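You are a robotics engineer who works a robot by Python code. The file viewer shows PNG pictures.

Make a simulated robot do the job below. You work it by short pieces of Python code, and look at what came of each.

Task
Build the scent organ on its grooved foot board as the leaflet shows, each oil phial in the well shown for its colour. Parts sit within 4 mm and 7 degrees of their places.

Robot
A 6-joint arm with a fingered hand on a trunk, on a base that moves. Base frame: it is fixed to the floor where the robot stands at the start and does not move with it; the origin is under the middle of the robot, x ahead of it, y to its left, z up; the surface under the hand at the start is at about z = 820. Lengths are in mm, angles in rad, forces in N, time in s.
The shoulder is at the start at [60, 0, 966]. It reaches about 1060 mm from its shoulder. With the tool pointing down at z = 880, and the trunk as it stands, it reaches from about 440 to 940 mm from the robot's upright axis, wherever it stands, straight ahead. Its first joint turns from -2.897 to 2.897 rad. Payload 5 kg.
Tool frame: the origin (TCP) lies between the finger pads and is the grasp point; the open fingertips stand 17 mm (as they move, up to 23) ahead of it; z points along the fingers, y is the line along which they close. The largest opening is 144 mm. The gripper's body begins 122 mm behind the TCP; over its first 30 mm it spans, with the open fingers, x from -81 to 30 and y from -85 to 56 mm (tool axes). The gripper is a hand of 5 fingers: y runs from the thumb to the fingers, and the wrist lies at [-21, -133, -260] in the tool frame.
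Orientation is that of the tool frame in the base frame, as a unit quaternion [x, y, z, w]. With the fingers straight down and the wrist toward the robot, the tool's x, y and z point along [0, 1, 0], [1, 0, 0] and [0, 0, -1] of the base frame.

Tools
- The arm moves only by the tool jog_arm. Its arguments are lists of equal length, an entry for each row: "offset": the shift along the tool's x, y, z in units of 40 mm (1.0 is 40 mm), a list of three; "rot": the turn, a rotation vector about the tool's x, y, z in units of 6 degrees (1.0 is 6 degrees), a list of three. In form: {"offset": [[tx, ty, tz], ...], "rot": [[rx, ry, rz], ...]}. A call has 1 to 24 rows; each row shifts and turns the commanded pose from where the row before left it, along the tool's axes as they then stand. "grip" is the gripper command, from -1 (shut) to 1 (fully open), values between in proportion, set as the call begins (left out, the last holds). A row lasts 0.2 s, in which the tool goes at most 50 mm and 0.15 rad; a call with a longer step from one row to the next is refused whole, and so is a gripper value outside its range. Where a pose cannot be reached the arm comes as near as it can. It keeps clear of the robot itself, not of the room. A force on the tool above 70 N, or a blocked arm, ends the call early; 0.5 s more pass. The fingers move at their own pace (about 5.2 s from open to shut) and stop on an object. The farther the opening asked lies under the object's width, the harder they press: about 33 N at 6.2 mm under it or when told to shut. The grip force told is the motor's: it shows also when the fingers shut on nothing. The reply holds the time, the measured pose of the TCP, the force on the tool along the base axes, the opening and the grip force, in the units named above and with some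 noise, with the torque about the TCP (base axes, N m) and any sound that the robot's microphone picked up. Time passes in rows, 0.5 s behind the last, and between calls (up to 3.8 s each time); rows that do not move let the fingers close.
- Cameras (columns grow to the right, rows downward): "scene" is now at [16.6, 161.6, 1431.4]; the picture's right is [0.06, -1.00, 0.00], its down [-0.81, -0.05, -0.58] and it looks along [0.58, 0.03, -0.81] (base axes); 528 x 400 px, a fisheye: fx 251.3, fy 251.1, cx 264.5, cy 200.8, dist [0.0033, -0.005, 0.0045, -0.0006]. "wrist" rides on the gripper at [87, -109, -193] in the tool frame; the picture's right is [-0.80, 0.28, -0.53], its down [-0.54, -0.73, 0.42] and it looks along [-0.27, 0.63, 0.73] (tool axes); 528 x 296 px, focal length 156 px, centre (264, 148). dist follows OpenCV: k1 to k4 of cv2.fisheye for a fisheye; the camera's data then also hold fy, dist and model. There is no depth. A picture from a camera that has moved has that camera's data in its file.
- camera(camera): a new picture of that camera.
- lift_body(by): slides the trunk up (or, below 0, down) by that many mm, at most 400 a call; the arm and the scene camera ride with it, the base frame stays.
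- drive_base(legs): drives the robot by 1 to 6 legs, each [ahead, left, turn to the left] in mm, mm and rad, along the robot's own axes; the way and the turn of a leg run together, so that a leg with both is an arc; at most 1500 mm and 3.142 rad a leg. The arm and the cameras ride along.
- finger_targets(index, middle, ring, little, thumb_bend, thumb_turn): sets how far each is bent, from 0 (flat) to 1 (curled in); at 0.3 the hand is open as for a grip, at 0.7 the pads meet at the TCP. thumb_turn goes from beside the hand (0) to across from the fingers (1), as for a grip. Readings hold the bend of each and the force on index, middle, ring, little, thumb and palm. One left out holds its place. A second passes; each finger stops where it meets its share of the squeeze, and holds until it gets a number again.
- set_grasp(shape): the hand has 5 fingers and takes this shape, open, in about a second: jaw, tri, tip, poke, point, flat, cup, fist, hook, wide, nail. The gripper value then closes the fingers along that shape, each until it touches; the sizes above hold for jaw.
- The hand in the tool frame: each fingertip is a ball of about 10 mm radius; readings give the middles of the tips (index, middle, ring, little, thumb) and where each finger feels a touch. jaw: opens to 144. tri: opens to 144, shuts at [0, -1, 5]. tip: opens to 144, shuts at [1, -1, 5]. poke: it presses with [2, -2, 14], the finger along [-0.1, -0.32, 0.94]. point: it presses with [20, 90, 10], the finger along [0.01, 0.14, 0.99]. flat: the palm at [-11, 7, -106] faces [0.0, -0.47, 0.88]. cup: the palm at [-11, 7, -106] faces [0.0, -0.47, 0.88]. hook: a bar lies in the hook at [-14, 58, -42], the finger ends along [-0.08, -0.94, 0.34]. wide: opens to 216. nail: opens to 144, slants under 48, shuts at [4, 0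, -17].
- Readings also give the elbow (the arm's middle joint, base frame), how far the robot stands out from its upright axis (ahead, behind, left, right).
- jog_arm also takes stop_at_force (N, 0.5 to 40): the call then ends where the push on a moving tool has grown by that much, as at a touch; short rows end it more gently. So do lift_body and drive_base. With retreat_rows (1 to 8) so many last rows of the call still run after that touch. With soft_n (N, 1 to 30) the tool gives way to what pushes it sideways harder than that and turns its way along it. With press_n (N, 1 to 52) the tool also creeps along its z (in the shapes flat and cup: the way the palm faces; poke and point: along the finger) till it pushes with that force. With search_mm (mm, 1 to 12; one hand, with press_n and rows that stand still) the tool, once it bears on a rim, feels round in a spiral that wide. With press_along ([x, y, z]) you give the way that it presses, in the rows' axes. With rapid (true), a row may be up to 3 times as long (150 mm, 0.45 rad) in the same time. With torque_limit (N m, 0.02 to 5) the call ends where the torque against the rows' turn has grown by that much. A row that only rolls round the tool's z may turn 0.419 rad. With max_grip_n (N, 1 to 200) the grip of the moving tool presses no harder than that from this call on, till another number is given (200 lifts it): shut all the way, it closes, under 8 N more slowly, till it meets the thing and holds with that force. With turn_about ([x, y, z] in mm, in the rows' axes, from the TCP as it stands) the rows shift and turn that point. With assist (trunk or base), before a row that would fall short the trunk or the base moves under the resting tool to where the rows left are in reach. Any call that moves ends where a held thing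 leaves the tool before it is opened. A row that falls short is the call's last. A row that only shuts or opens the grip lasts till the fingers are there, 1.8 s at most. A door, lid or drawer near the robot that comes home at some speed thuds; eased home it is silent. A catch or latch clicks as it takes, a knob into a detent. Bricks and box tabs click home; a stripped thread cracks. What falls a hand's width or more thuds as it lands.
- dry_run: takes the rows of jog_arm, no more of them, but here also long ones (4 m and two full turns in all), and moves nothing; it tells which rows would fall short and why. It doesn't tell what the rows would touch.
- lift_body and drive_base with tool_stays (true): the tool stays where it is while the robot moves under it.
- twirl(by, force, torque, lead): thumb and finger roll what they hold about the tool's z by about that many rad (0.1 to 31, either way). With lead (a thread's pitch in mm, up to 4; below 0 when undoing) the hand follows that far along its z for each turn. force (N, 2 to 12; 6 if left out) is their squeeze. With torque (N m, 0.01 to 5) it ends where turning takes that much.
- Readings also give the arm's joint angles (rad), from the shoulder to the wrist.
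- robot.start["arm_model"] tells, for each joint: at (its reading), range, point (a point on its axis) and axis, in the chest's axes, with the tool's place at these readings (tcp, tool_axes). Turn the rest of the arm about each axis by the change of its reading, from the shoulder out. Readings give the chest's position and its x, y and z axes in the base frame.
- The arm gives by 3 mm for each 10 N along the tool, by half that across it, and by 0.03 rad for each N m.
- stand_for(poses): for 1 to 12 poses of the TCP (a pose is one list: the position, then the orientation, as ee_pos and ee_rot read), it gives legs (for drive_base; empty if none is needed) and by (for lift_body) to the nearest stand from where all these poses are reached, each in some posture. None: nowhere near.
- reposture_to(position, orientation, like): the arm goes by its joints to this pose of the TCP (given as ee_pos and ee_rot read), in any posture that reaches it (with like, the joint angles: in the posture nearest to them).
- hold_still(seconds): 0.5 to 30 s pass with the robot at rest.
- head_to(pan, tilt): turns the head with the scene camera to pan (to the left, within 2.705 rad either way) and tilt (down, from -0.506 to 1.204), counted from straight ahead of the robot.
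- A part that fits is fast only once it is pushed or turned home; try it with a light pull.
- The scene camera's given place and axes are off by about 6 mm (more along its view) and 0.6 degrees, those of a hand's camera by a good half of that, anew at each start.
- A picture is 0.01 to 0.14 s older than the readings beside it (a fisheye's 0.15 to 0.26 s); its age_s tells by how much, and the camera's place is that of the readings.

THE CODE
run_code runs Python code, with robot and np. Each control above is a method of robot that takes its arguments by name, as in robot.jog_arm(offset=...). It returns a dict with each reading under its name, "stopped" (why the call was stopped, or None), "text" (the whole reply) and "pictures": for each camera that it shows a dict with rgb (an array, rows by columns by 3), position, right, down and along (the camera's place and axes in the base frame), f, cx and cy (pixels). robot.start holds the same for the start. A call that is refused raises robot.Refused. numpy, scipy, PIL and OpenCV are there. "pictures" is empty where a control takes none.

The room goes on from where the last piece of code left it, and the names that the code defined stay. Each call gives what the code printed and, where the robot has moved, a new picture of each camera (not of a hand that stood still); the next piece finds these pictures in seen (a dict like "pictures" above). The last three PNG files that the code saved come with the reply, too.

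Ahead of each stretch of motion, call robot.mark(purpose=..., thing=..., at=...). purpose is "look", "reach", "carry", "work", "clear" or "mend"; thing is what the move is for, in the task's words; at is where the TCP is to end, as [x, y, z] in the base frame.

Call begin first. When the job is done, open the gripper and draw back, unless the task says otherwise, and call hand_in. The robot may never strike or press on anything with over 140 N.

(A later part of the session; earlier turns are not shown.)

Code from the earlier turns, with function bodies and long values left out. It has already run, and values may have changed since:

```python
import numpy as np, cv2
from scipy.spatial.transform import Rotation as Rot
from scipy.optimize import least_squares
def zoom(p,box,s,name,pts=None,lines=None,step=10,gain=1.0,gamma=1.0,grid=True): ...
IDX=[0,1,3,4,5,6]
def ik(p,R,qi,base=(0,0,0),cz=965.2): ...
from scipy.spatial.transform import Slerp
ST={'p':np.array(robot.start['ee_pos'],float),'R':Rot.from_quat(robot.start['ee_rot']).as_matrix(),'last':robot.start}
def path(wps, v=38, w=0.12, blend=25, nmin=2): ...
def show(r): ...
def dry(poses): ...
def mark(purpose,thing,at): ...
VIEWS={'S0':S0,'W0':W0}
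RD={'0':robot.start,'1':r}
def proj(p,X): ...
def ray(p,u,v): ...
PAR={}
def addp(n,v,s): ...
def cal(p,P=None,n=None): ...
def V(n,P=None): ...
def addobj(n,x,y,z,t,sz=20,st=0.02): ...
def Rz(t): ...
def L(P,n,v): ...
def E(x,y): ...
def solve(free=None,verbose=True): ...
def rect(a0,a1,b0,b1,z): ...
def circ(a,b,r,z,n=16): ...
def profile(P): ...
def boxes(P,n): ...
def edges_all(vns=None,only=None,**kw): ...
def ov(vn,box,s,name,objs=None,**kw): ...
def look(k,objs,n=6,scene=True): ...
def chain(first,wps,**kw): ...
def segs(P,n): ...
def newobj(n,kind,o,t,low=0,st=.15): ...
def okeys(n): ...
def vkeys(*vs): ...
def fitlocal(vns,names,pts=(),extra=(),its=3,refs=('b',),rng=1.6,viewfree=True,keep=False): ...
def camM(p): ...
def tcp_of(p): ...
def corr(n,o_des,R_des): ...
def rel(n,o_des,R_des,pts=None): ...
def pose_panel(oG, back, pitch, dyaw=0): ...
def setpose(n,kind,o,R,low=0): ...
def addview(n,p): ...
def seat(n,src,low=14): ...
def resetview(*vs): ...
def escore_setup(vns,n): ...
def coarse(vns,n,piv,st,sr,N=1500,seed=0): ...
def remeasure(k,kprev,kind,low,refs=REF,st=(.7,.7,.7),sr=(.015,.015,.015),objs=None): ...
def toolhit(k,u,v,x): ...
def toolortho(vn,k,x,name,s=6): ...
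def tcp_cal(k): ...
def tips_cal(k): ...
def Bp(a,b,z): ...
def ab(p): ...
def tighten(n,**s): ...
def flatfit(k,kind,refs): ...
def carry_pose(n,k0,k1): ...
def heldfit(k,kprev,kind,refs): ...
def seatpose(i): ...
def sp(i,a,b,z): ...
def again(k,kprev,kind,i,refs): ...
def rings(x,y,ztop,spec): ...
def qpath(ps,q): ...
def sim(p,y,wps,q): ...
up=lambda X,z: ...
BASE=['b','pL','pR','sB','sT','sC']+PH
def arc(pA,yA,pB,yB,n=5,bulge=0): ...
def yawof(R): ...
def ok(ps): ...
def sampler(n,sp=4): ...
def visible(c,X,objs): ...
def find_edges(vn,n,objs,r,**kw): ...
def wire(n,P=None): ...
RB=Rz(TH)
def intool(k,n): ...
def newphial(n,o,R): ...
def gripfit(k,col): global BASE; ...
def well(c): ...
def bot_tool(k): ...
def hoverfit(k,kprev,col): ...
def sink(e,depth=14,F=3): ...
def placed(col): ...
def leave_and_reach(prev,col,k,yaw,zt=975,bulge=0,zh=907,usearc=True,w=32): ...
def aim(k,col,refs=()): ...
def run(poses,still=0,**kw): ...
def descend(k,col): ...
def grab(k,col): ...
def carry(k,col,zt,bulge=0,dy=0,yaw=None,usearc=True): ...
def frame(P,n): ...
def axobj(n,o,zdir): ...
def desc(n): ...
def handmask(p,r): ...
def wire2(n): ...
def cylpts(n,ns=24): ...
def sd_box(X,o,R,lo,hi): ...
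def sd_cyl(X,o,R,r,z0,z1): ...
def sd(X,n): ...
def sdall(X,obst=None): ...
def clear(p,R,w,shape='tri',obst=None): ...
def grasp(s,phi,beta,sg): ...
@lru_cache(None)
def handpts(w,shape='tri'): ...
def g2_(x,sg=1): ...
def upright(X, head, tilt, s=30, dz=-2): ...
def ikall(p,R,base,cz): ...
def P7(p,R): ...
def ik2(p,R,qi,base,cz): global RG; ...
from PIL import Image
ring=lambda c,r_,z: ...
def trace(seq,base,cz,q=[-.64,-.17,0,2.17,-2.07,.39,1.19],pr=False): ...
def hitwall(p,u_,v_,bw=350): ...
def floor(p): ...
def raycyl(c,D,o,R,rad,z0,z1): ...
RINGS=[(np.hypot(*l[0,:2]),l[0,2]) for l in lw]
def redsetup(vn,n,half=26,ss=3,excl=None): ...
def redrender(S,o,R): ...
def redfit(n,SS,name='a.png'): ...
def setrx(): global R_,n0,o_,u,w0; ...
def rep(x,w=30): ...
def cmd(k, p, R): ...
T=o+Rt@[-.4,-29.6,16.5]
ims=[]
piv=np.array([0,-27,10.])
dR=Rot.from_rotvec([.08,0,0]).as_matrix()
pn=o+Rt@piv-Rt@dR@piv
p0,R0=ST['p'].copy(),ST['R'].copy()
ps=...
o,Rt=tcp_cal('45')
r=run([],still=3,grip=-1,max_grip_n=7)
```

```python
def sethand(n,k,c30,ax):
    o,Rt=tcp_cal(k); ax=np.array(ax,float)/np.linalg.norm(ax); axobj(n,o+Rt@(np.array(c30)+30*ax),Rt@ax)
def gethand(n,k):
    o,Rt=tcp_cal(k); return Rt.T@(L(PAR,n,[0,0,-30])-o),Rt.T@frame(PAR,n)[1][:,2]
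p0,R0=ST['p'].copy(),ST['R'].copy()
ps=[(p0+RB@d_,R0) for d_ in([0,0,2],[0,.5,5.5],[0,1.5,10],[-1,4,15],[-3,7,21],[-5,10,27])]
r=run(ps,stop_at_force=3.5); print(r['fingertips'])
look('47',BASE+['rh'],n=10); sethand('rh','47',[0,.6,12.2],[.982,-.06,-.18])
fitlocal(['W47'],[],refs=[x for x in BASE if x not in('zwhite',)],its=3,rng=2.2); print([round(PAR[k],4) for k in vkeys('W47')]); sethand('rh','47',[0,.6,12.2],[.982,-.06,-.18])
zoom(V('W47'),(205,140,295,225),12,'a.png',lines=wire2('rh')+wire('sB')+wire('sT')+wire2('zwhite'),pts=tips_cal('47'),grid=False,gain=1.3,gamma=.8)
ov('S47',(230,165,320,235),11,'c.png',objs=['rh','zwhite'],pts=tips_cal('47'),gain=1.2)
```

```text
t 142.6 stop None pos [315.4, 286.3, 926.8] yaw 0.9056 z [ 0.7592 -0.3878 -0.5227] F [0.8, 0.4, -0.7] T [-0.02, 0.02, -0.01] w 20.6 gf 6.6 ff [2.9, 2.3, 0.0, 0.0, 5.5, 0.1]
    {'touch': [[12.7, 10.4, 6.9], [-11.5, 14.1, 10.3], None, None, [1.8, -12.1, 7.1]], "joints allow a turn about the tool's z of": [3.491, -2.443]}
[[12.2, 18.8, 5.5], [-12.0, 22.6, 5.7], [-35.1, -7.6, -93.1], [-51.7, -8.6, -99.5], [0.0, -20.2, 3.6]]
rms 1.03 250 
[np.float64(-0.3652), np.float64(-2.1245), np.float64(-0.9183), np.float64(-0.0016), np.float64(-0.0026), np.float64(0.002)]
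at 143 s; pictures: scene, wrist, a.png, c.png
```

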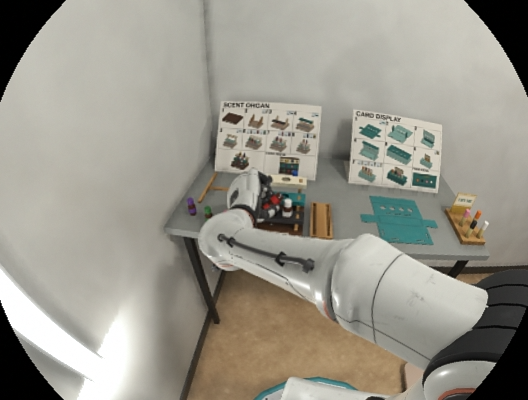

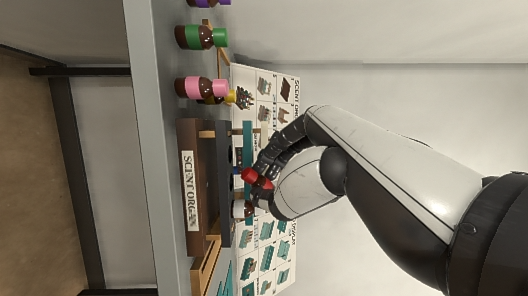

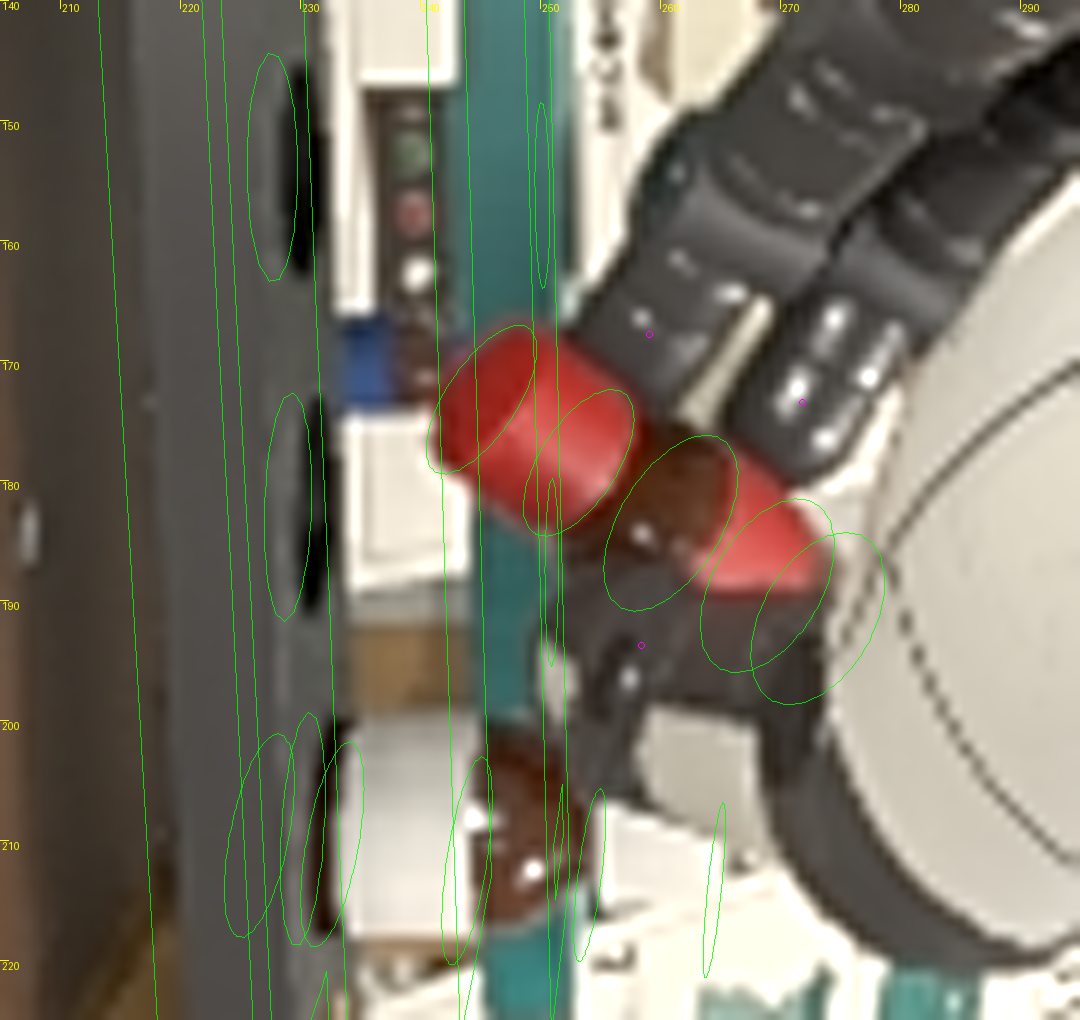

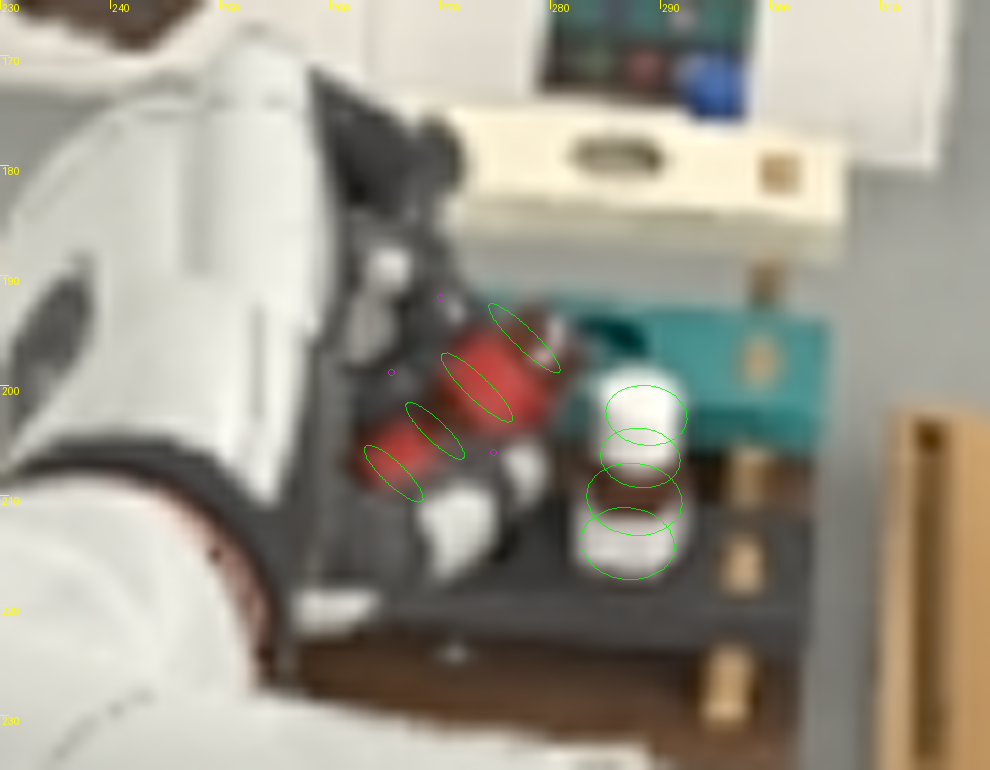

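```python
S47=redsetup('W47','rh',excl=[(252,187),(258,186),(263,188),(273,188),(277,183),(290,183),(290,220),(245,220)]); S47['tmax'][:]=np.inf
redfit('rh',[S47]); print(gethand('rh','47'))
c30v,axv=gethand('rh','47')
def uprightH(X,head,c30,ax):
    ax=np.array(ax)/np.linalg.norm(ax); f=np.array([0,0,1.])-ax[2]*ax; f/=np.linalg.norm(f); F=RB@[np.cos(head),np.sin(head),0]; Z=np.array([0,0,1.])
    R=np.stack([F,np.cross(Z,F),Z],1)@np.stack([f,np.cross(ax,f),ax],1).T
    return X+[0,0,30]-R@np.array(c30),R
setpose('zwhite','phial',well('white')+[0,0,51],np.eye(3))
STAND=(-233.8,-80.2,0.0016)
for hd_ in(-15,-20,-25,-30,-35):
    p_,R__=uprightH(well('red')-[0,0,9],np.radians(hd_),[0,.6,12.2],[.982,-.06,-.18]); q,e=ik(p_,R__,[-1.12,.71,0,1.43,-2.11,2.38,2.81],STAND,866.4)
    print(hd_,{k:round(v,1) for k,v in clear(p_,R__,31)[2].items() if v<30},q[IDX].round(2),round(e,1))
```

```text
cost 34.3 9.2
rh cap [-41.   11.6 901.7] bottom [-25.  -29.2 942.8] heading -68.6 elev 43.2
(array([-5.90525048,  7.61396236, 26.59585856]), array([ 0.98423282,  0.02482944, -0.17512641]))
-15 {'sB': -1.0, 'sT': 19.4, 'pL': 24.5, 'zwhite': 1.7, 'table': 28.6} [-1.14  0.56  1.63 -1.97  2.13  3.  ] 8.6
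-20 {'sB': -1.0, 'sT': 16.9, 'pL': 23.2, 'zwhite': 3.5, 'table': 28.1} [-1.14  0.62  1.56 -1.99  2.22  2.97] 0.0
-25 {'b': 29.8, 'sB': -1.0, 'sT': 14.4, 'pL': 21.9, 'zwhite': 5.5, 'table': 27.1} [-1.13  0.68  1.45 -2.03  2.35  2.86] 0.0
-30 {'b': 26.1, 'sB': -1.0, 'sT': 12.0, 'pL': 20.9, 'zwhite': 7.6, 'table': 25.7} [-1.11  0.75  1.33 -2.11  2.5   2.73] 0.0
-35 {'b': 21.9, 'sB': -1.0, 'sT': 9.6, 'pL': 19.6, 'zwhite': 9.8, 'table': 24.1} [-1.1   0.82  1.2  -2.25  2.69  2.55] 0.0
at 143 s; pictures: a.png
```

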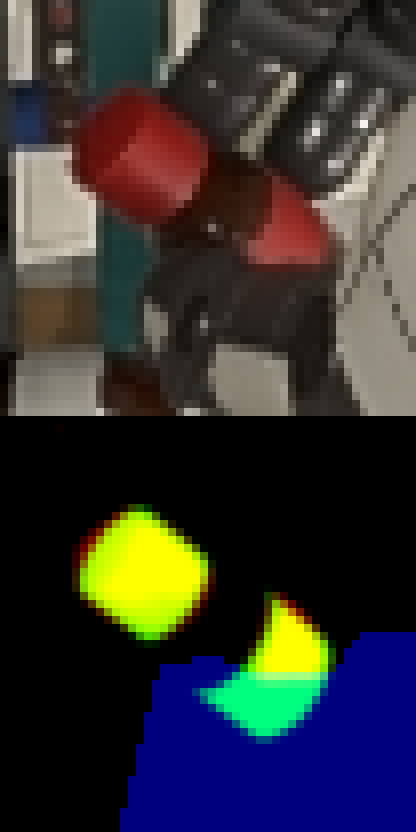

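```python
C30=np.array([0,.3,12.6]); AXH=np.array([.984,-.005,-.176]); AXH/=np.linalg.norm(AXH)
pU,RU=uprightH(well('red')-[0,0,9],np.radians(-26),C30,AXH)
def phclear(p,R,c30=C30,ax=AXH,obst=None):
    X=p+(c30+np.linspace(-20,20,5)[:,None]*ax)@R.T; D={n:float(d.min()-13.5) for n,d in sdall(X,obst).items()}; n=min(D,key=D.get); return round(D[n]),n
sl=Slerp([0,1],Rot.from_matrix([ST['R'],RU])); Rs=lambda t:sl(t).as_matrix()
off_=np.array([1.5,-1,1.5]); hv=pU+[0,0,20]+off_
ps=path([(Bp(-85,12,958),Rs(.07)),(Bp(-125,18,978),Rs(.35)),(Bp(-120,18,975),Rs(.68)),(hv+RB@[-14,6,28],Rs(.97)),(hv,RU)],v=18,w=.115,blend=30)
q=ST['last']['joint angles']
for p_,R__ in ps:
    q,e=ik(p_,R__,q,STAND,866.4); c=clear(p_,R__,22); print(ab(p_).round(),round(c[0]),c[1],phclear(p_,R__),q[IDX].round(2),round(e,1))
print(len(ps)); sub=ps[::2]+[ps[-1],(pU,RU)]; dry(sub)
```

```text
[-62.   4. 935.] 21 zwhite (9, 'zwhite') [-1.03  0.02  2.09 -2.    1.04  0.87] 0.0
[-71.   7. 944.] 30 zwhite (18, 'zwhite') [-1.06 -0.    2.1  -2.03  1.09  0.91] 0.0
[-82.  11. 954.] 42 zwhite (29, 'zwhite') [-1.1  -0.02  2.12 -2.06  1.17  0.97] 0.0
[-90.  13. 960.] 52 zwhite (37, 'zwhite') [-1.12 -0.02  2.13 -2.11  1.26  1.06] 0.0
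[-96.  14. 963.] 58 zwhite (42, 'zwhite') [-1.15 -0.01  2.15 -2.17  1.35  1.16] 0.0
[-102.   14.  966.] 64 zwhite (46, 'zwhite') [-1.17  0.01  2.16 -2.22  1.45  1.24] 0.0
[-107.   15.  969.] 70 zwhite (52, 'zwhite') [-1.2   0.02  2.16 -2.26  1.55  1.32] 0.0
[-113.   16.  972.] 76 zwhite (57, 'zwhite') [-1.22  0.05  2.16 -2.29  1.65  1.39] 0.0
[-119.   17.  975.] 81 zwhite (62, 'zwhite') [-1.24  0.07  2.15 -2.33  1.75  1.46] 0.0
[-122.   18.  977.] 84 zwhite (65, 'zwhite') [-1.25  0.1   2.13 -2.35  1.85  1.52] 0.0
[-124.   18.  977.] 86 zwhite (67, 'zwhite') [-1.26  0.14  2.11 -2.38  1.94  1.58] 0.0
[-124.   18.  977.] 85 zwhite (66, 'zwhite') [-1.26  0.18  2.09 -2.4   2.02  1.65] 0.0
[-123.   18.  977.] 84 zwhite (65, 'zwhite') [-1.27  0.22  2.05 -2.42  2.1   1.71] 0.0
[-122.   18.  976.] 83 zwhite (64, 'zwhite') [-1.27  0.25  2.02 -2.43  2.17  1.77] 0.0
[-122.   18.  976.] 81 zwhite (63, 'zwhite') [-1.27  0.29  1.98 -2.44  2.24  1.83] 0.0
[-121.   18.  976.] 80 zwhite (62, 'zwhite') [-1.26  0.33  1.94 -2.44  2.31  1.88] 0.0
[-120.   18.  975.] 79 zwhite (61, 'zwhite') [-1.26  0.36  1.89 -2.44  2.37  1.94] 0.0
[-118.   18.  974.] 75 zwhite (58, 'zwhite') [-1.25  0.4   1.85 -2.44  2.42  2.  ] 0.0
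[-114.   17.  971.] 70 zwhite (54, 'zwhite') [-1.24  0.43  1.79 -2.43  2.46  2.07] 0.0
[-108.   16.  968.] 63 zwhite (48, 'zwhite') [-1.23  0.47  1.74 -2.41  2.49  2.14] 0.0
[-101.   15.  964.] 55 zwhite (42, 'zwhite') [-1.21  0.5   1.69 -2.38  2.5   2.22] 0.0
[-95.  14. 960.] 48 zwhite (36, 'zwhite') [-1.2   0.54  1.63 -2.35  2.51  2.3 ] 0.0
[-88.  13. 957.] 40 zwhite (32, 'zwhite') [-1.18  0.57  1.57 -2.31  2.52  2.38] 0.0
[-82.  12. 953.] 33 zwhite (28, 'zwhite') [-1.17  0.59  1.52 -2.27  2.51  2.47] 0.0
[-75.  11. 948.] 26 zwhite (26, 'zwhite') [-1.15  0.62  1.46 -2.22  2.5   2.57] 0.0
[-68.   8. 936.] 19 zwhite (21, 'zwhite') [-1.14  0.65  1.44 -2.17  2.47  2.65] 0.0
[-63.   6. 926.] 13 zwhite (14, 'sB') [-1.13  0.66  1.43 -2.14  2.44  2.7 ] 0.0
[-60.   5. 921.] 9 zwhite (9, 'sB') [-1.12  0.67  1.42 -2.12  2.43  2.73] 0.0
28
16 every row is in reach
fingertips at the last pose, as now bent (base frame): [[313.0, 267.0, 908.0], [308.0, 265.0, 885.0], [218.0, 319.0, 879.0], [208.0, 323.0, 864.0], [319.0, 306.0, 897.0]]
at 143 s; pictures: scene, wrist
```

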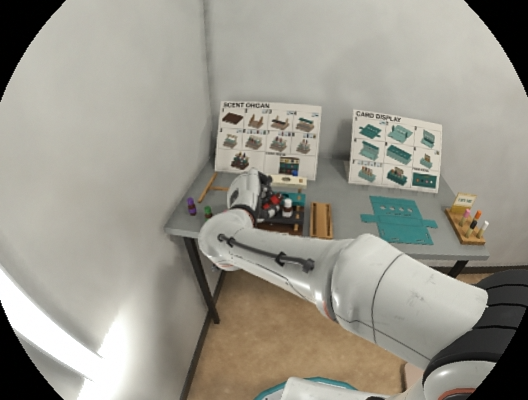

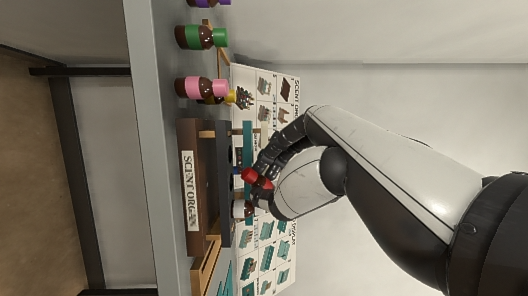

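```python
ps=path([(Bp(-85,12,956),Rs(.1)),(Bp(-115,18,972),Rs(.35)),(Bp(-112,18,972),Rs(.68)),(hv+RB@[-14,6,26],Rs(.95)),(hv,RU)],v=24,w=.135,blend=30)
print(len(ps),min(clear(p_,R__,22)[2]['wall'] for p_,R__ in ps),[round(clear(p_,R__,22)[0]) for p_,R__ in ps],[phclear(p_,R__)[0] for p_,R__ in ps])
assert len(ps)<=23 and ok(ps)
mark('mend','red oil phial',pU); r=run(ps,still=1); print(r['fingertips'],r['joint angles'])
look('48',BASE+['rh'],n=10); sethand('rh','48',C30,AXH)
fitlocal(['W48'],[],refs=BASE,its=3,rng=2.5); print([round(PAR[k],4) for k in vkeys('W48')]); sethand('rh','48',C30,AXH)
e=L(PAR,'rh',[0,0,-60])-well('red'); print('to well',RB.T@e,'axis',RB.T@frame(PAR,'rh')[1][:,2])
zoom(V('W48'),(215,130,315,220),11,'a.png',lines=wire2('rh')+wire('sB')+wire('sT')+wire('zwhite'),pts=tips_cal('48'),grid=False,gain=1.3,gamma=.8)
ov('S48',(230,165,320,235),11,'c.png',objs=['rh','zwhite','sB'],pts=tips_cal('48'),gain=1.2)
```

```text
23 60.6474526169481 [21, 32, 45, 53, 59, 65, 71, 75, 76, 76, 75, 74, 72, 71, 68, 62, 54, 45, 37, 30, 21, 15, 9] [9, 18, 30, 36, 41, 46, 51, 55, 57, 56, 55, 55, 54, 54, 51, 46, 40, 34, 30, 27, 23, 16, 9]
t 148.2 stop None pos [311.4, 287.0, 918.5] yaw -1.8289 z [ 0.9521 -0.2505 -0.1753] F [-0.8, -0.3, -0.4] T [0.01, 0.0, 0.02] w 17.6 gf 6.8 ff [2.9, 2.9, 0.0, 0.1, 5.6, 0.0]
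    {'touch': [[13.6, 10.1, 6.8], [-10.8, 12.4, 9.9], None, None, [1.6, -12.0, 8.0]], "joints allow a turn about the tool's z of": [0.175, -1.571]}
[[12.5, 18.3, 5.6], [-12.2, 19.9, 5.6], [-36.1, -5.4, -92.9], [-53.1, -7.8, -100.1], [1.3, -19.9, 5.4]] [-1.129, 0.667, 0.0, 1.436, -2.114, 2.416, 2.747]
rms 0.78 394 
[np.float64(2.0046), np.float64(-0.7806), np.float64(-0.9286), np.float64(0.0004), np.float64(0.0045), np.float64(0.0013)]
to well [-1.49384153 -0.36881194  7.71889231] axis [-0.00165155 -0.00636333  0.99997839]
at 148 s; pictures: scene, wrist, a.png, c.png
```

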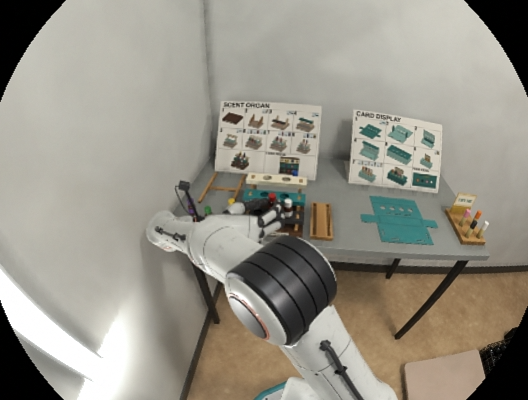

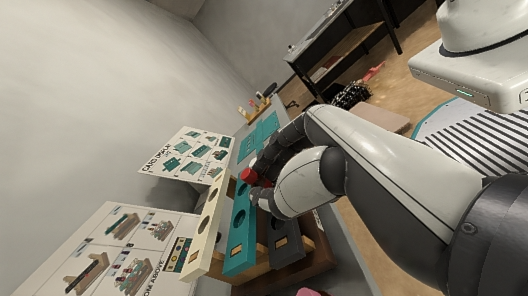

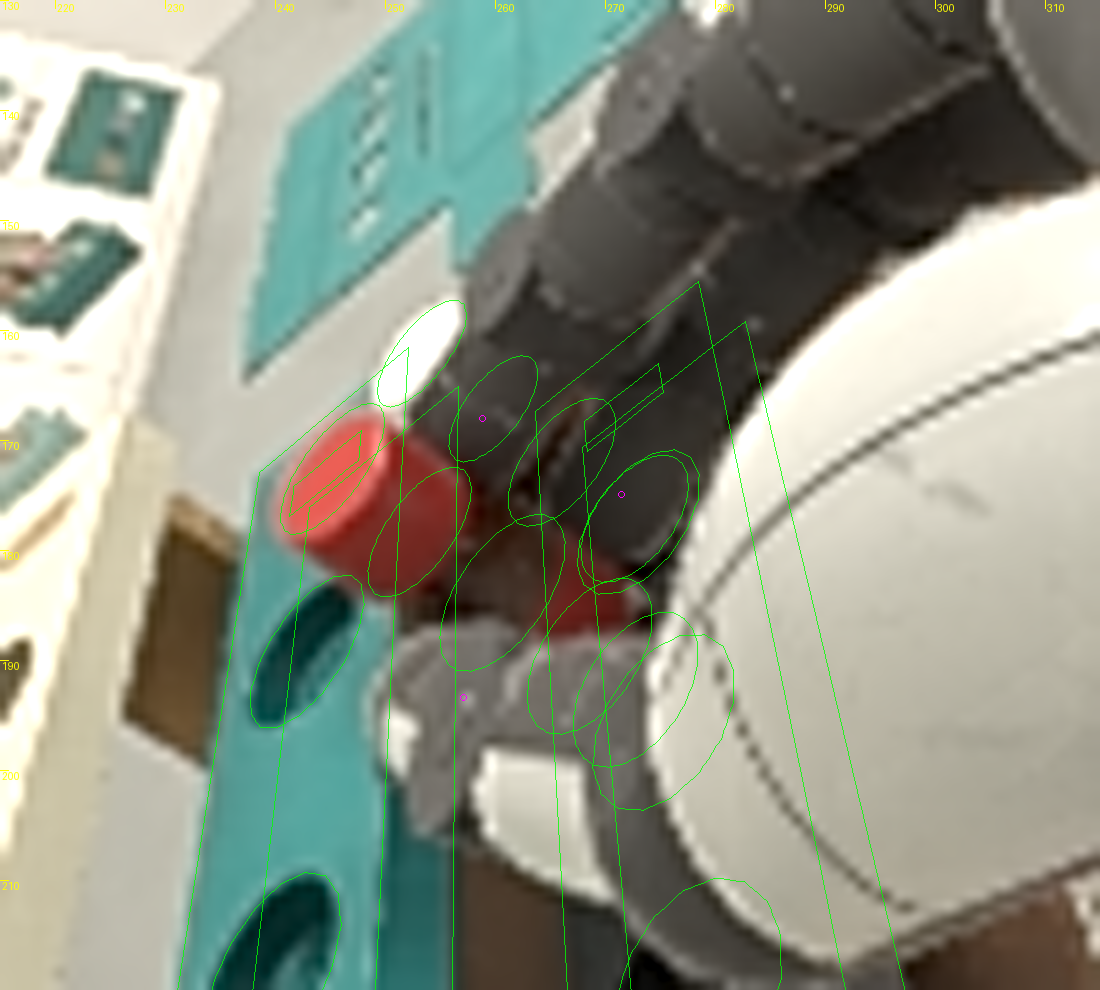

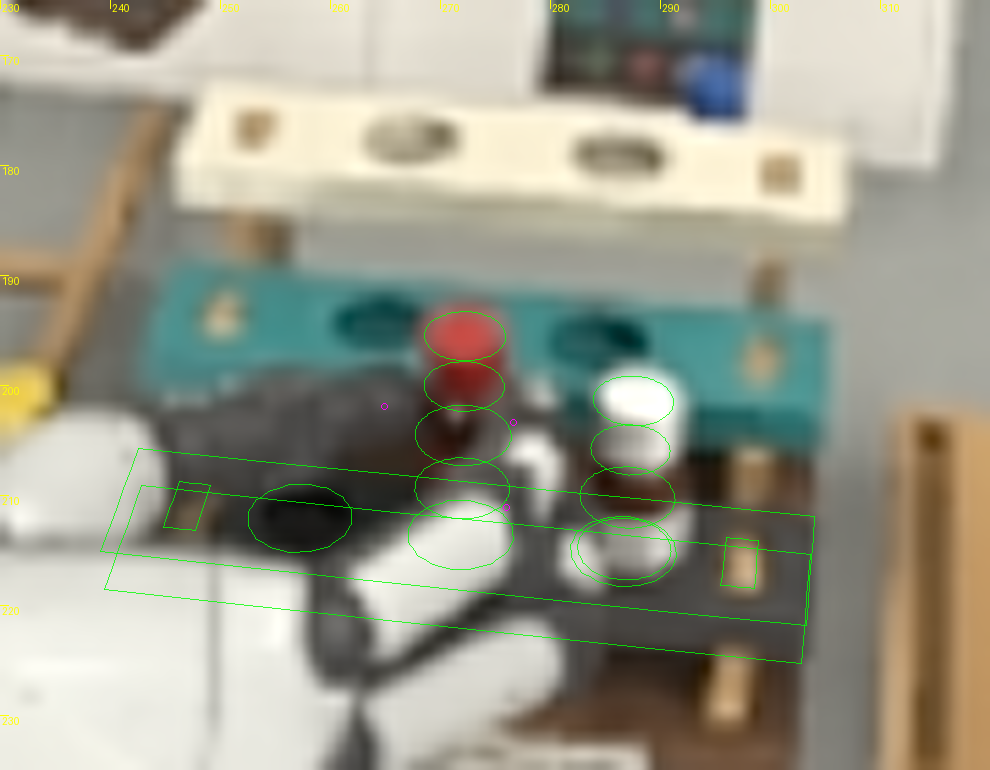

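```python
def chroma(vn,box,s):
    a=np.asarray(VIEWS[vn]['rgb'],np.float32); c=(a[...,0]-a[...,1])/(a.sum(-1)+15)
    p=dict(V(vn)); p['rgb']=np.stack([np.clip(c/.45,0,1)*255]*3,-1); return p
box=(236,160,282,200); ims=[]
for k in('47','48'):
    sethand('rh',k,C30,AXH)
    zoom(V('W'+k),box,14,'t1.png',grid=False,gain=1.3 if k=='47' else 2.,gamma=.8); zoom(chroma('W'+k,box,14),box,14,'t2.png',lines=wire2('rh'),grid=False)
    ims.append(np.concatenate([np.array(Image.open('t1.png')),np.array(Image.open('t2.png'))],0))
import os; os.remove('t1.png'); os.remove('t2.png')
Image.fromarray(np.concatenate(ims,1)).save('a.png')
fitlocal(['S48'],[],refs=['sT','sC','zwhite','sB'],its=3,rng=1.5)
zoom(V('S48'),(250,180,305,225),18,'c.png',lines=wire('rh')+wire('zwhite'),grid=False,gain=1.3,gamma=.8)
```

```text
rms 0.76 304
at 148 s; pictures: a.png, c.png
```

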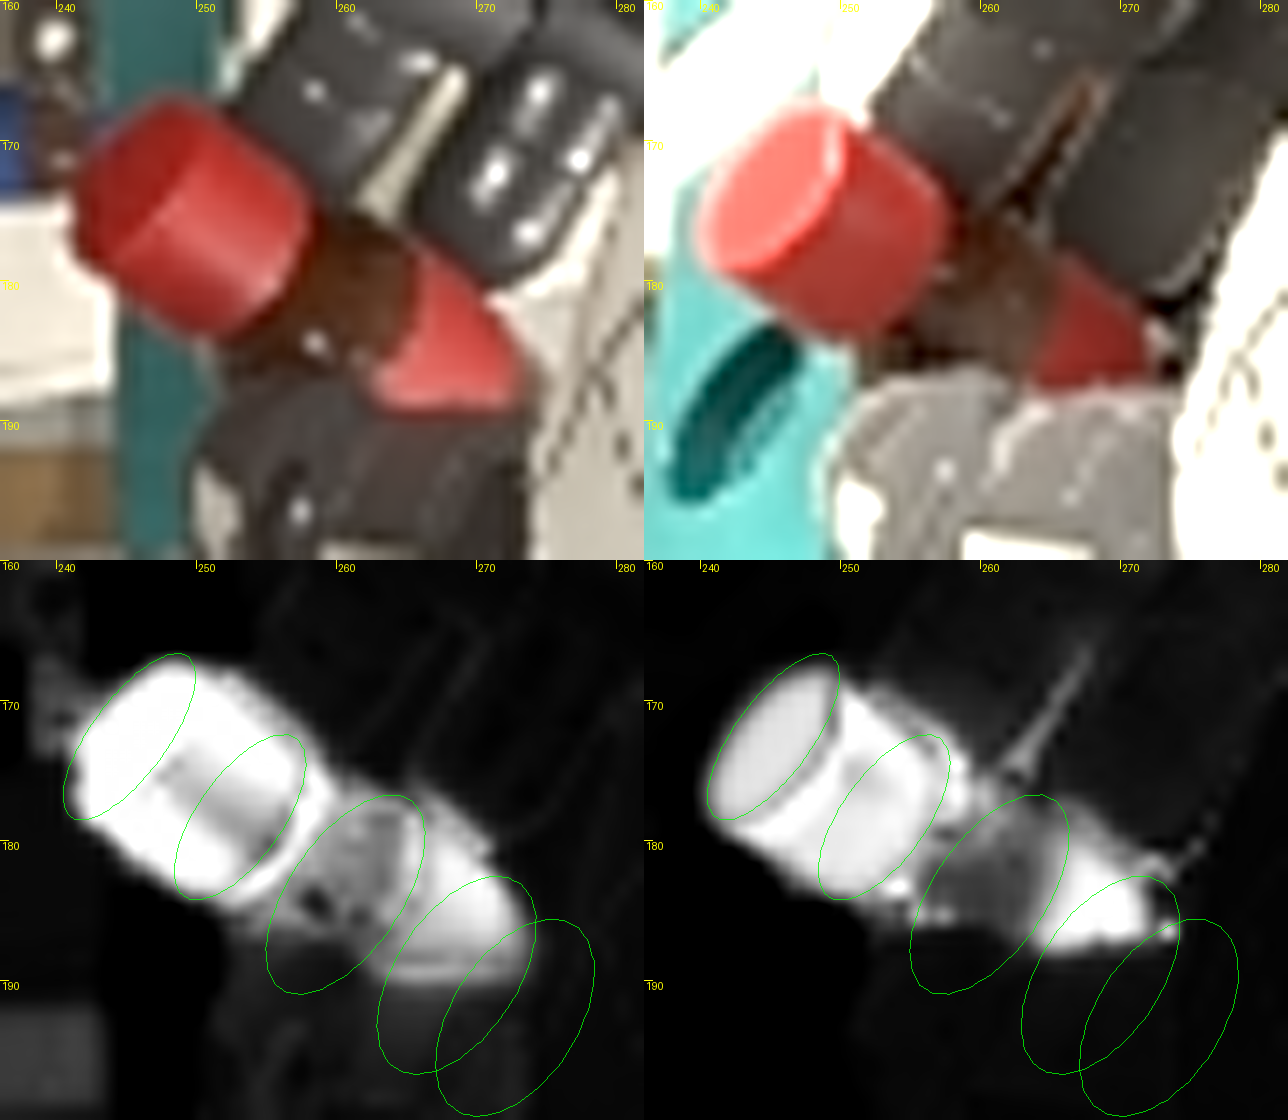

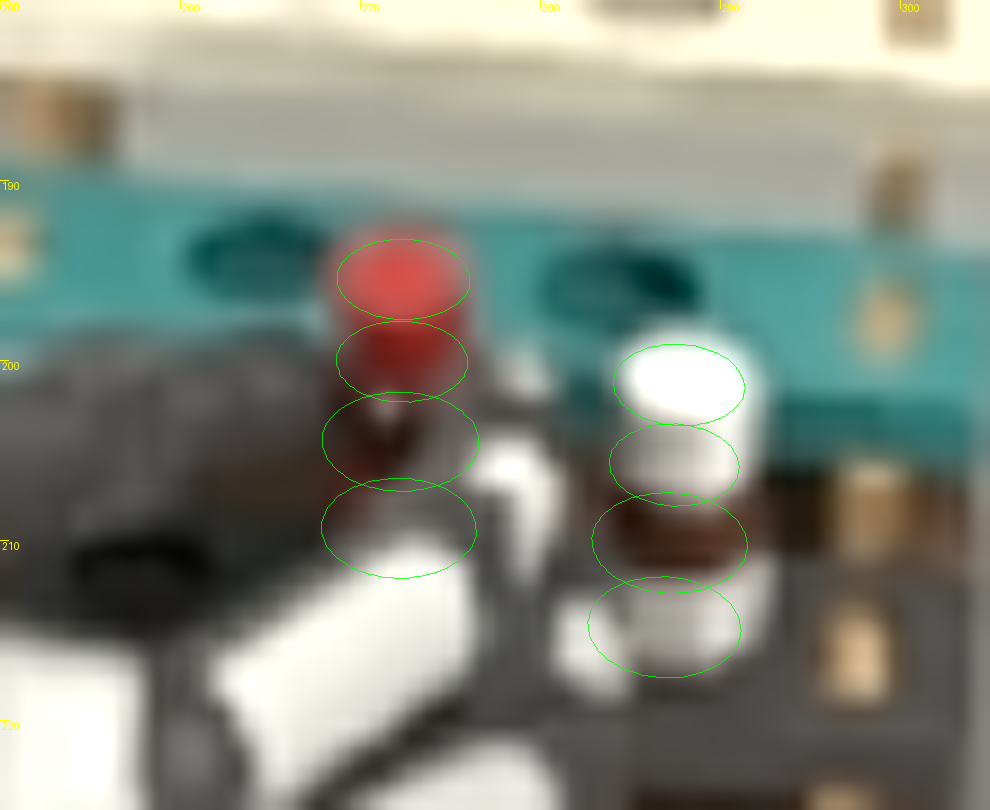

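```python
p0=ST['p']+RB@[-.5,.8,0]
r=run([(p0-[0,0,h],ST['R']) for h in(2.5,6,9.5,12.5,15,17)],stop_at_force=3); print(r['fingertips'])
look('49',BASE+['rh'],n=10); sethand('rh','49',C30+[0,0,2.7],AXH)
fitlocal(['W49'],[],refs=BASE,its=3,rng=2.5); print([round(PAR[k],4) for k in vkeys('W49')]); sethand('rh','49',C30+[0,0,2.7],AXH)
e=L(PAR,'rh',[0,0,-60])-well('red'); print('to well',RB.T@e,'axis',RB.T@frame(PAR,'rh')[1][:,2])
zoom(V('W49'),(215,130,315,220),11,'a.png',lines=wire2('rh')+wire('sB')+wire('sT')+wire('zwhite'),pts=tips_cal('49'),grid=False,gain=1.5,gamma=.8)
ov('S49',(230,165,320,235),11,'c.png',objs=['rh','zwhite','sB'],pts=tips_cal('49'),gain=1.2)
```

```text
t 149.8 stop stopped in row 5: the force on the tool changed by as much as was asked; the commanded pose now lies on the row's line, as far along as the tool got pos [310.2, 289.7, 908.4] yaw -1.8304 z [ 0.9518 -0.2518 -0.1754] F [0.1, 1.3, -0.2] T [0.01, -0.03, 0.02] w 18.6 gf 7.2 ff [3.9, 2.2, 0.1, 0.1, 5.4, 0.0]
    {'touch': [[12.1, 11.1, 7.8], [-11.4, 13.2, 9.1], None, None, [3.0, -12.3, 8.0]], "joints allow a turn about the tool's z of": [0.175, -1.396], 'stopped in row 5': "the force on the tool changed by as much as was asked; the commanded pose now lies on the row's line, as far along as the tool got"}
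[[12.5, 18.3, 5.6], [-13.4, 19.7, 5.1], [-36.1, -5.4, -92.9], [-53.1, -7.8, -100.1], [0.6, -19.6, 3.3]]
rms 0.82 412 
[np.float64(2.6756), np.float64(-0.8034), np.float64(-1.1452), np.float64(-0.0013), np.float64(0.0038), np.float64(0.0017)]
to well [ 0.22096447 -0.38231875 -2.62162856] axis [-0.00396977 -0.00400327  0.99998411]
at 150 s; pictures: scene, wrist, a.png, c.png
```

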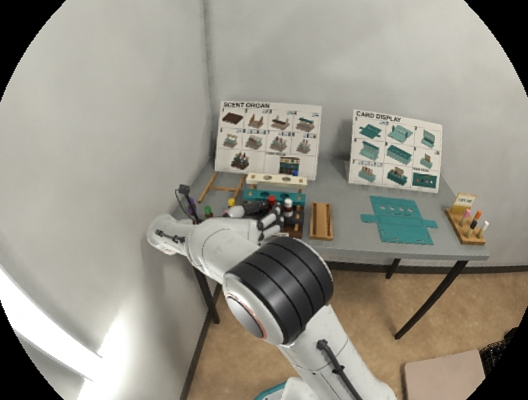

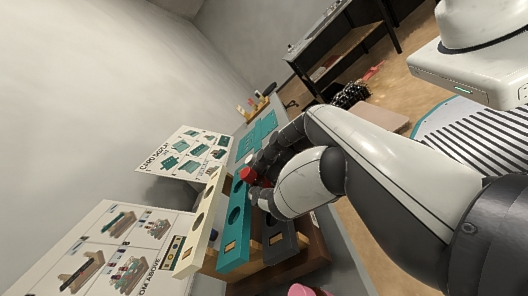

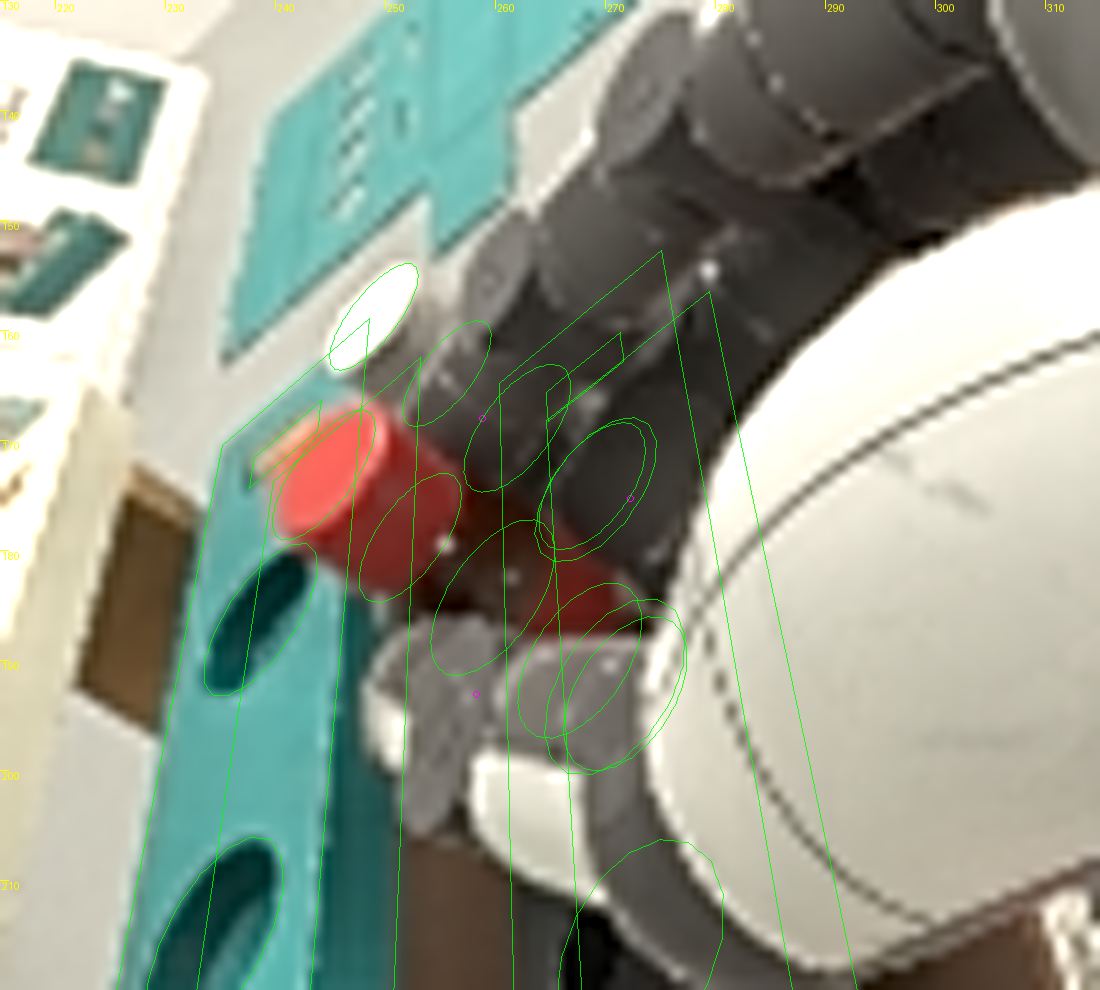

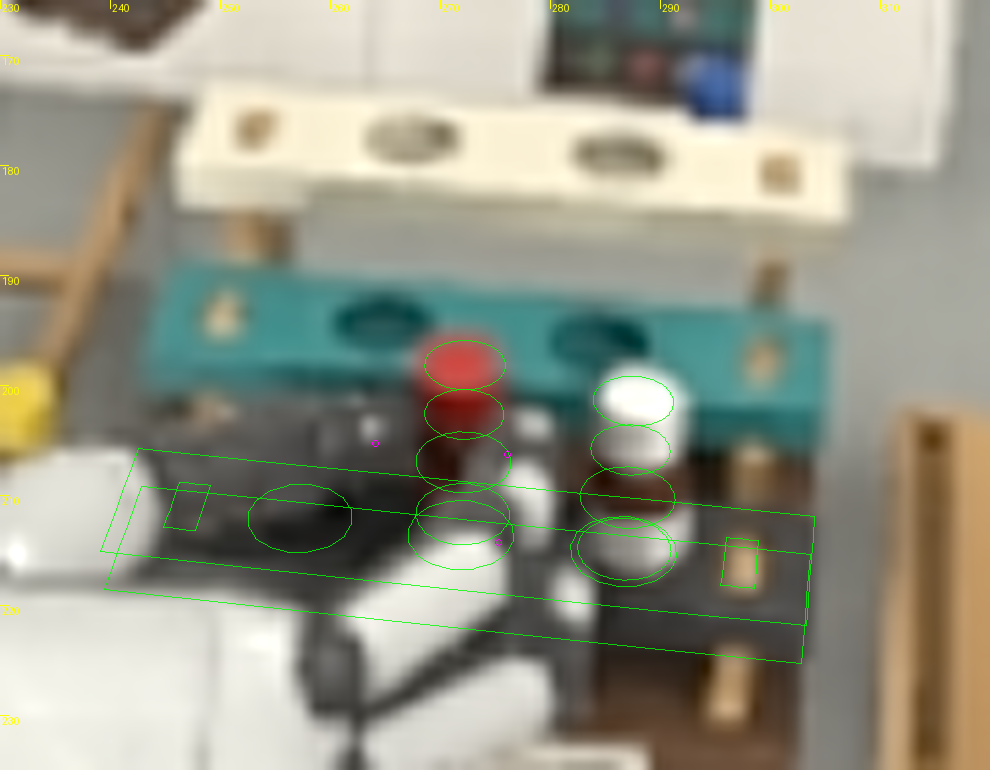

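```python
r=robot.hold_still(seconds=0.5); ST['last']=r; show(r); print(r['fingertips'])
look('50',BASE+['rh'],n=16); sethand('rh','50',C30+[0,0,2],AXH)
fitlocal(['W50'],[],refs=BASE,its=3,rng=2.5); fitlocal(['S50'],[],refs=['sT','sC','sB'],its=3,rng=1.5); sethand('rh','50',C30+[0,0,2],AXH)
zoom(V('W50'),(232,150,286,204),19,'a.png',grid=False,gain=2.2,gamma=.8,step=2)
zoom(V('S50'),(255,185,300,225),24,'c.png',lines=wire('sT')+wire('sB'),grid=False,gain=1.5,gamma=.8,step=2)
print(proj(V('W50'),frame(PAR,'rh')[0]),proj(V('S50'),frame(PAR,'rh')[0]),proj(V('W50'),frame(PAR,'zwhite')[0]),proj(V('S50'),frame(PAR,'zwhite')[0]))
```

```text
t 150.3 stop None pos [310.2, 289.7, 908.4] yaw -1.8304 z [ 0.9518 -0.2518 -0.1754] F [-1.1, 1.0, 0.4] T [0.0, 0.01, -0.03] w 18.2 gf 6.7 ff [4.0, 2.3, 0.0, 0.0, 5.4, 0.1]
    {'mean force': [-0.32, 0.3, 0.62], 'touch': [[12.5, 10.9, 8.0], [-12.1, 12.7, 8.9], None, None, [2.4, -12.0, 8.5]]}
[[12.5, 18.3, 5.6], [-13.4, 19.7, 5.1], [-36.1, -5.4, -92.9], [-53.1, -7.8, -100.1], [0.6, -19.6, 3.3]]
rms 0.81 412 
rms 0.62 264 
[244.60447371 172.93771149] [272.1842072  198.31603843] [248.92727703 158.78377977] [287.66949153 201.48901137]
at 150 s; pictures: scene, wrist, a.png, c.png
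```

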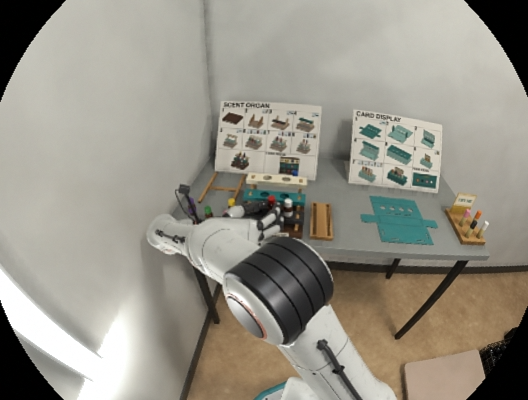

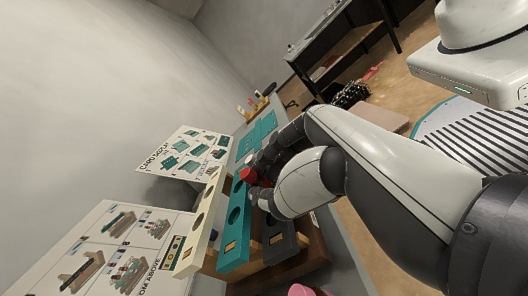

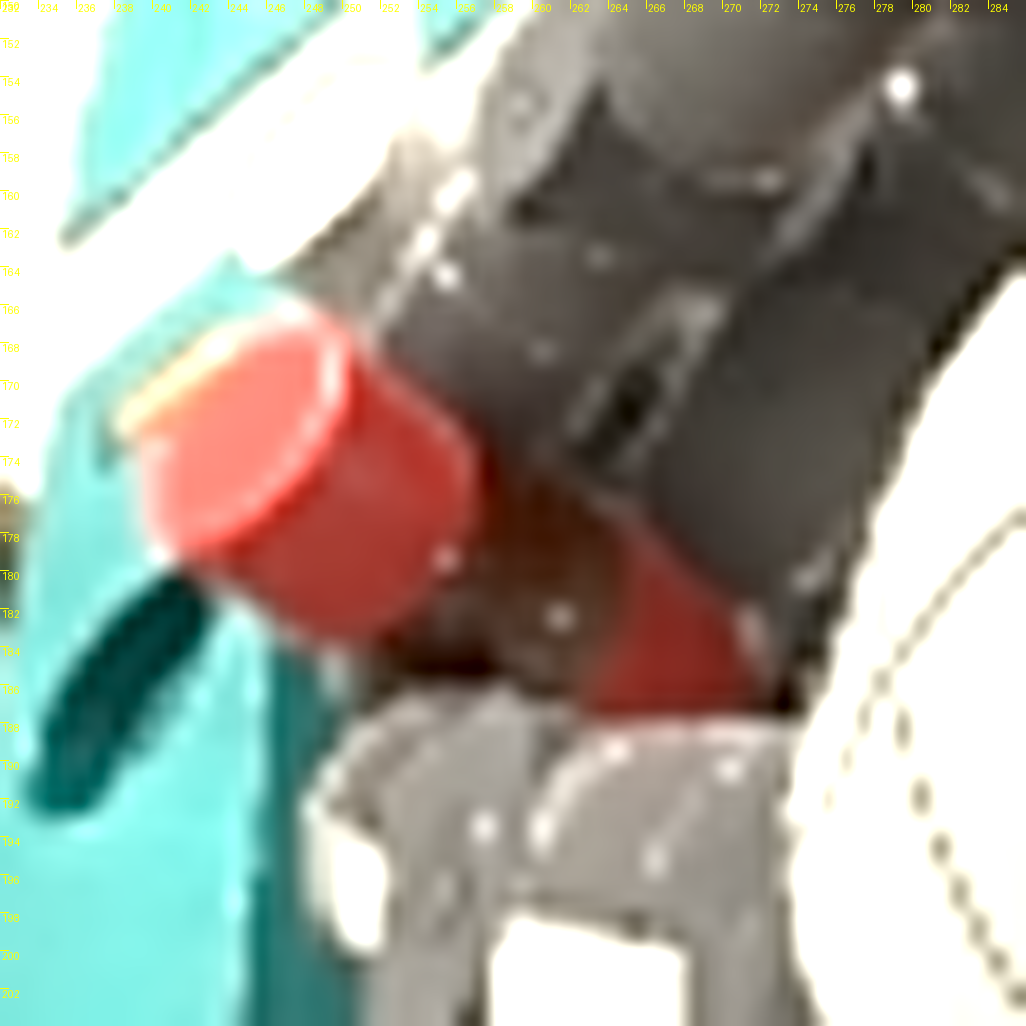

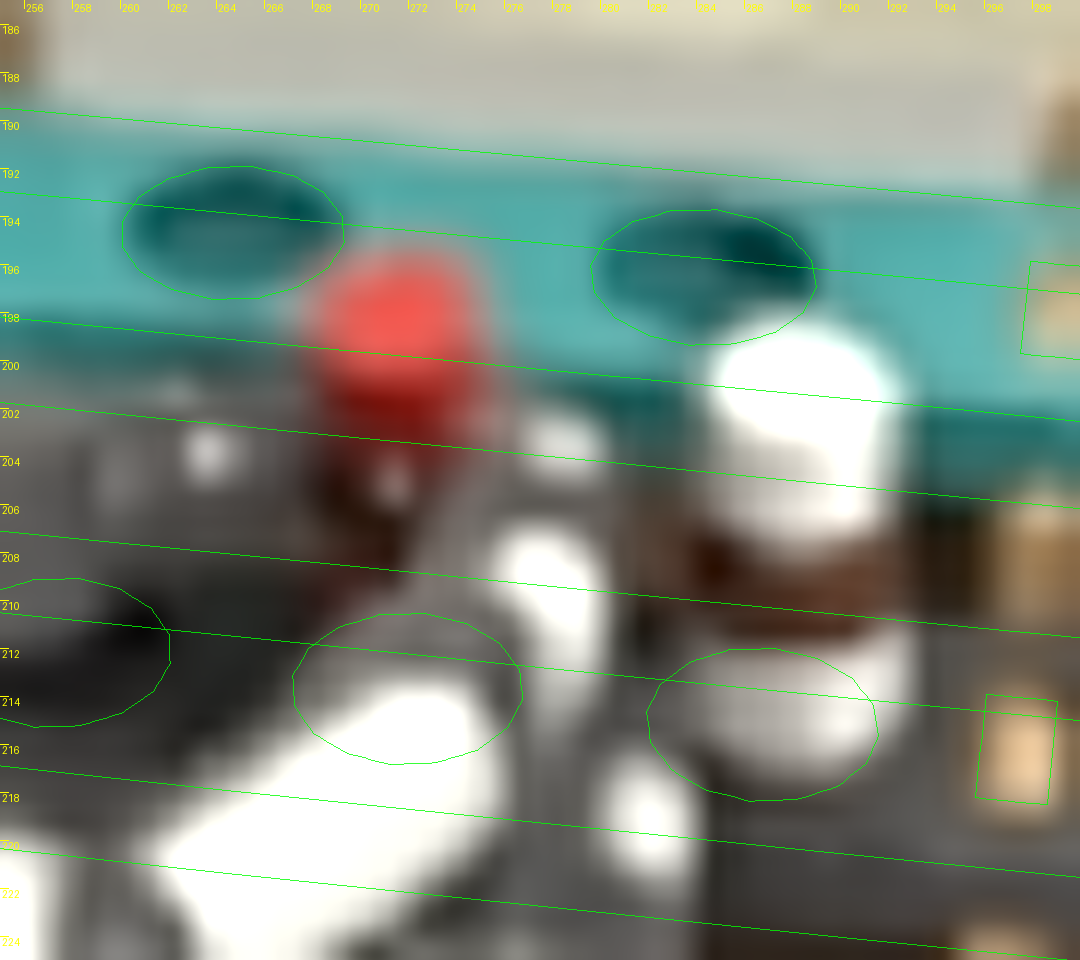

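```python
pW,pS=V('W50'),V('S50'); o,Rt=tcp_cal('50')
ringp={0:[(239.6,176),(250,169.5),(247.2,175.3),(242.5,178.9),(247.5,166.7)],1:[(257.2,175),(255.3,180.6),(251.5,183.7)],2:[(265.1,178),(264.7,181.5),(263.6,184.8),(262.3,187.2)],3:[(271.9,186),(271.7,183.5)]}
silp=[(0,(245.5,181.9)),(0,(253,169.6))]
tipsT=np.array([[12.5,18.3,5.6],[-12.8,19.8,5.3],[1,-19.7,4.4]]); th=np.linspace(0,2*np.pi,200)
def res(x,pr=False):
    c=x[:3]; ax=np.array([1,x[3],x[4]]); ax/=np.linalg.norm(ax); e1=np.cross(ax,[0,0,1]); e1/=np.linalg.norm(e1); e2=np.cross(ax,e1)
    W=lambda X:o+X@Rt.T; rg=lambda r_,s:proj(pW,W(c+(30+s)*ax+r_*(np.cos(th)[:,None]*e1+np.sin(th)[:,None]*e2)))
    out=[]
    for i,P_ in ringp.items():
        cv=rg(*RINGS[i]).astype(np.float32); out+=[cv2.pointPolygonTest(cv*10-2000,(p[0]*10-2000,p[1]*10-2000),True)/10/.25 for p in P_]
    hull=cv2.convexHull(np.r_[rg(*RINGS[0]),rg(*RINGS[1])].astype(np.float32)*10-2000)
    out+=[cv2.pointPolygonTest(hull,(p[0]*10-2000,p[1]*10-2000),True)/10/.25 for _,p in silp]
    out+=list((proj(pS,W(c+30*ax))-[271.6,198.2])/.35)
    for t,d in zip(tipsT,(19.1,21.6,22.2)): out.append((np.linalg.norm(np.cross(t-c,ax))-d)/.9)
    for xx,zz in((12.6,10.5),(-11.6,15.2),(2.4,13.4)): out.append((c[2]+x[4]*(xx-c[0])-zz)/1.5)
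    if pr: print(np.round(out,1)); print('foot-well',RB.T@(W(c-30*ax)-well('red')),'cap',RB.T@(W(c+30*ax)-well('red')))
    return np.array(out)
rs=least_squares(res,[.5,.3,14,-.01,-.18],diff_step=None,jac=lambda x:np.stack([(res(x+d)-res(x-d))/(2*d.sum()) for d in np.diag([.1,.1,.1,.004,.004])],1)); print(rs.x,np.sqrt(np.diag(np.linalg.inv(rs.jac.T@rs.jac)))); res(rs.x,True)
sethand('rh','50',rs.x[:3],[1,*rs.x[3:]])
zoom(V('W50'),(232,150,286,204),19,'a.png',lines=wire2('rh')+wire('sB'),grid=False,gain=2.2,gamma=.8,step=2)
```

```text
[ 2.18663269  0.80480029 14.2564744  -0.07549828 -0.3118938 ] [0.32820277 0.41155808 0.54277514 0.01607918 0.0130863 ]
[-0.  -0.1  0.5 -0.5  0.9  0.2 -0.8 -0.2 -1.   1.2  0.6 -0.7  1.2  0.4
  0.1 -1.  -1.7  0.2 -0.   0.8  0.4  0.3  2.2  0.5]
foot-well [ 1.77850375 -3.87822308  0.10380523] cap [-3.44910413  2.71664969 59.51070524]
at 150 s; pictures: a.png
```

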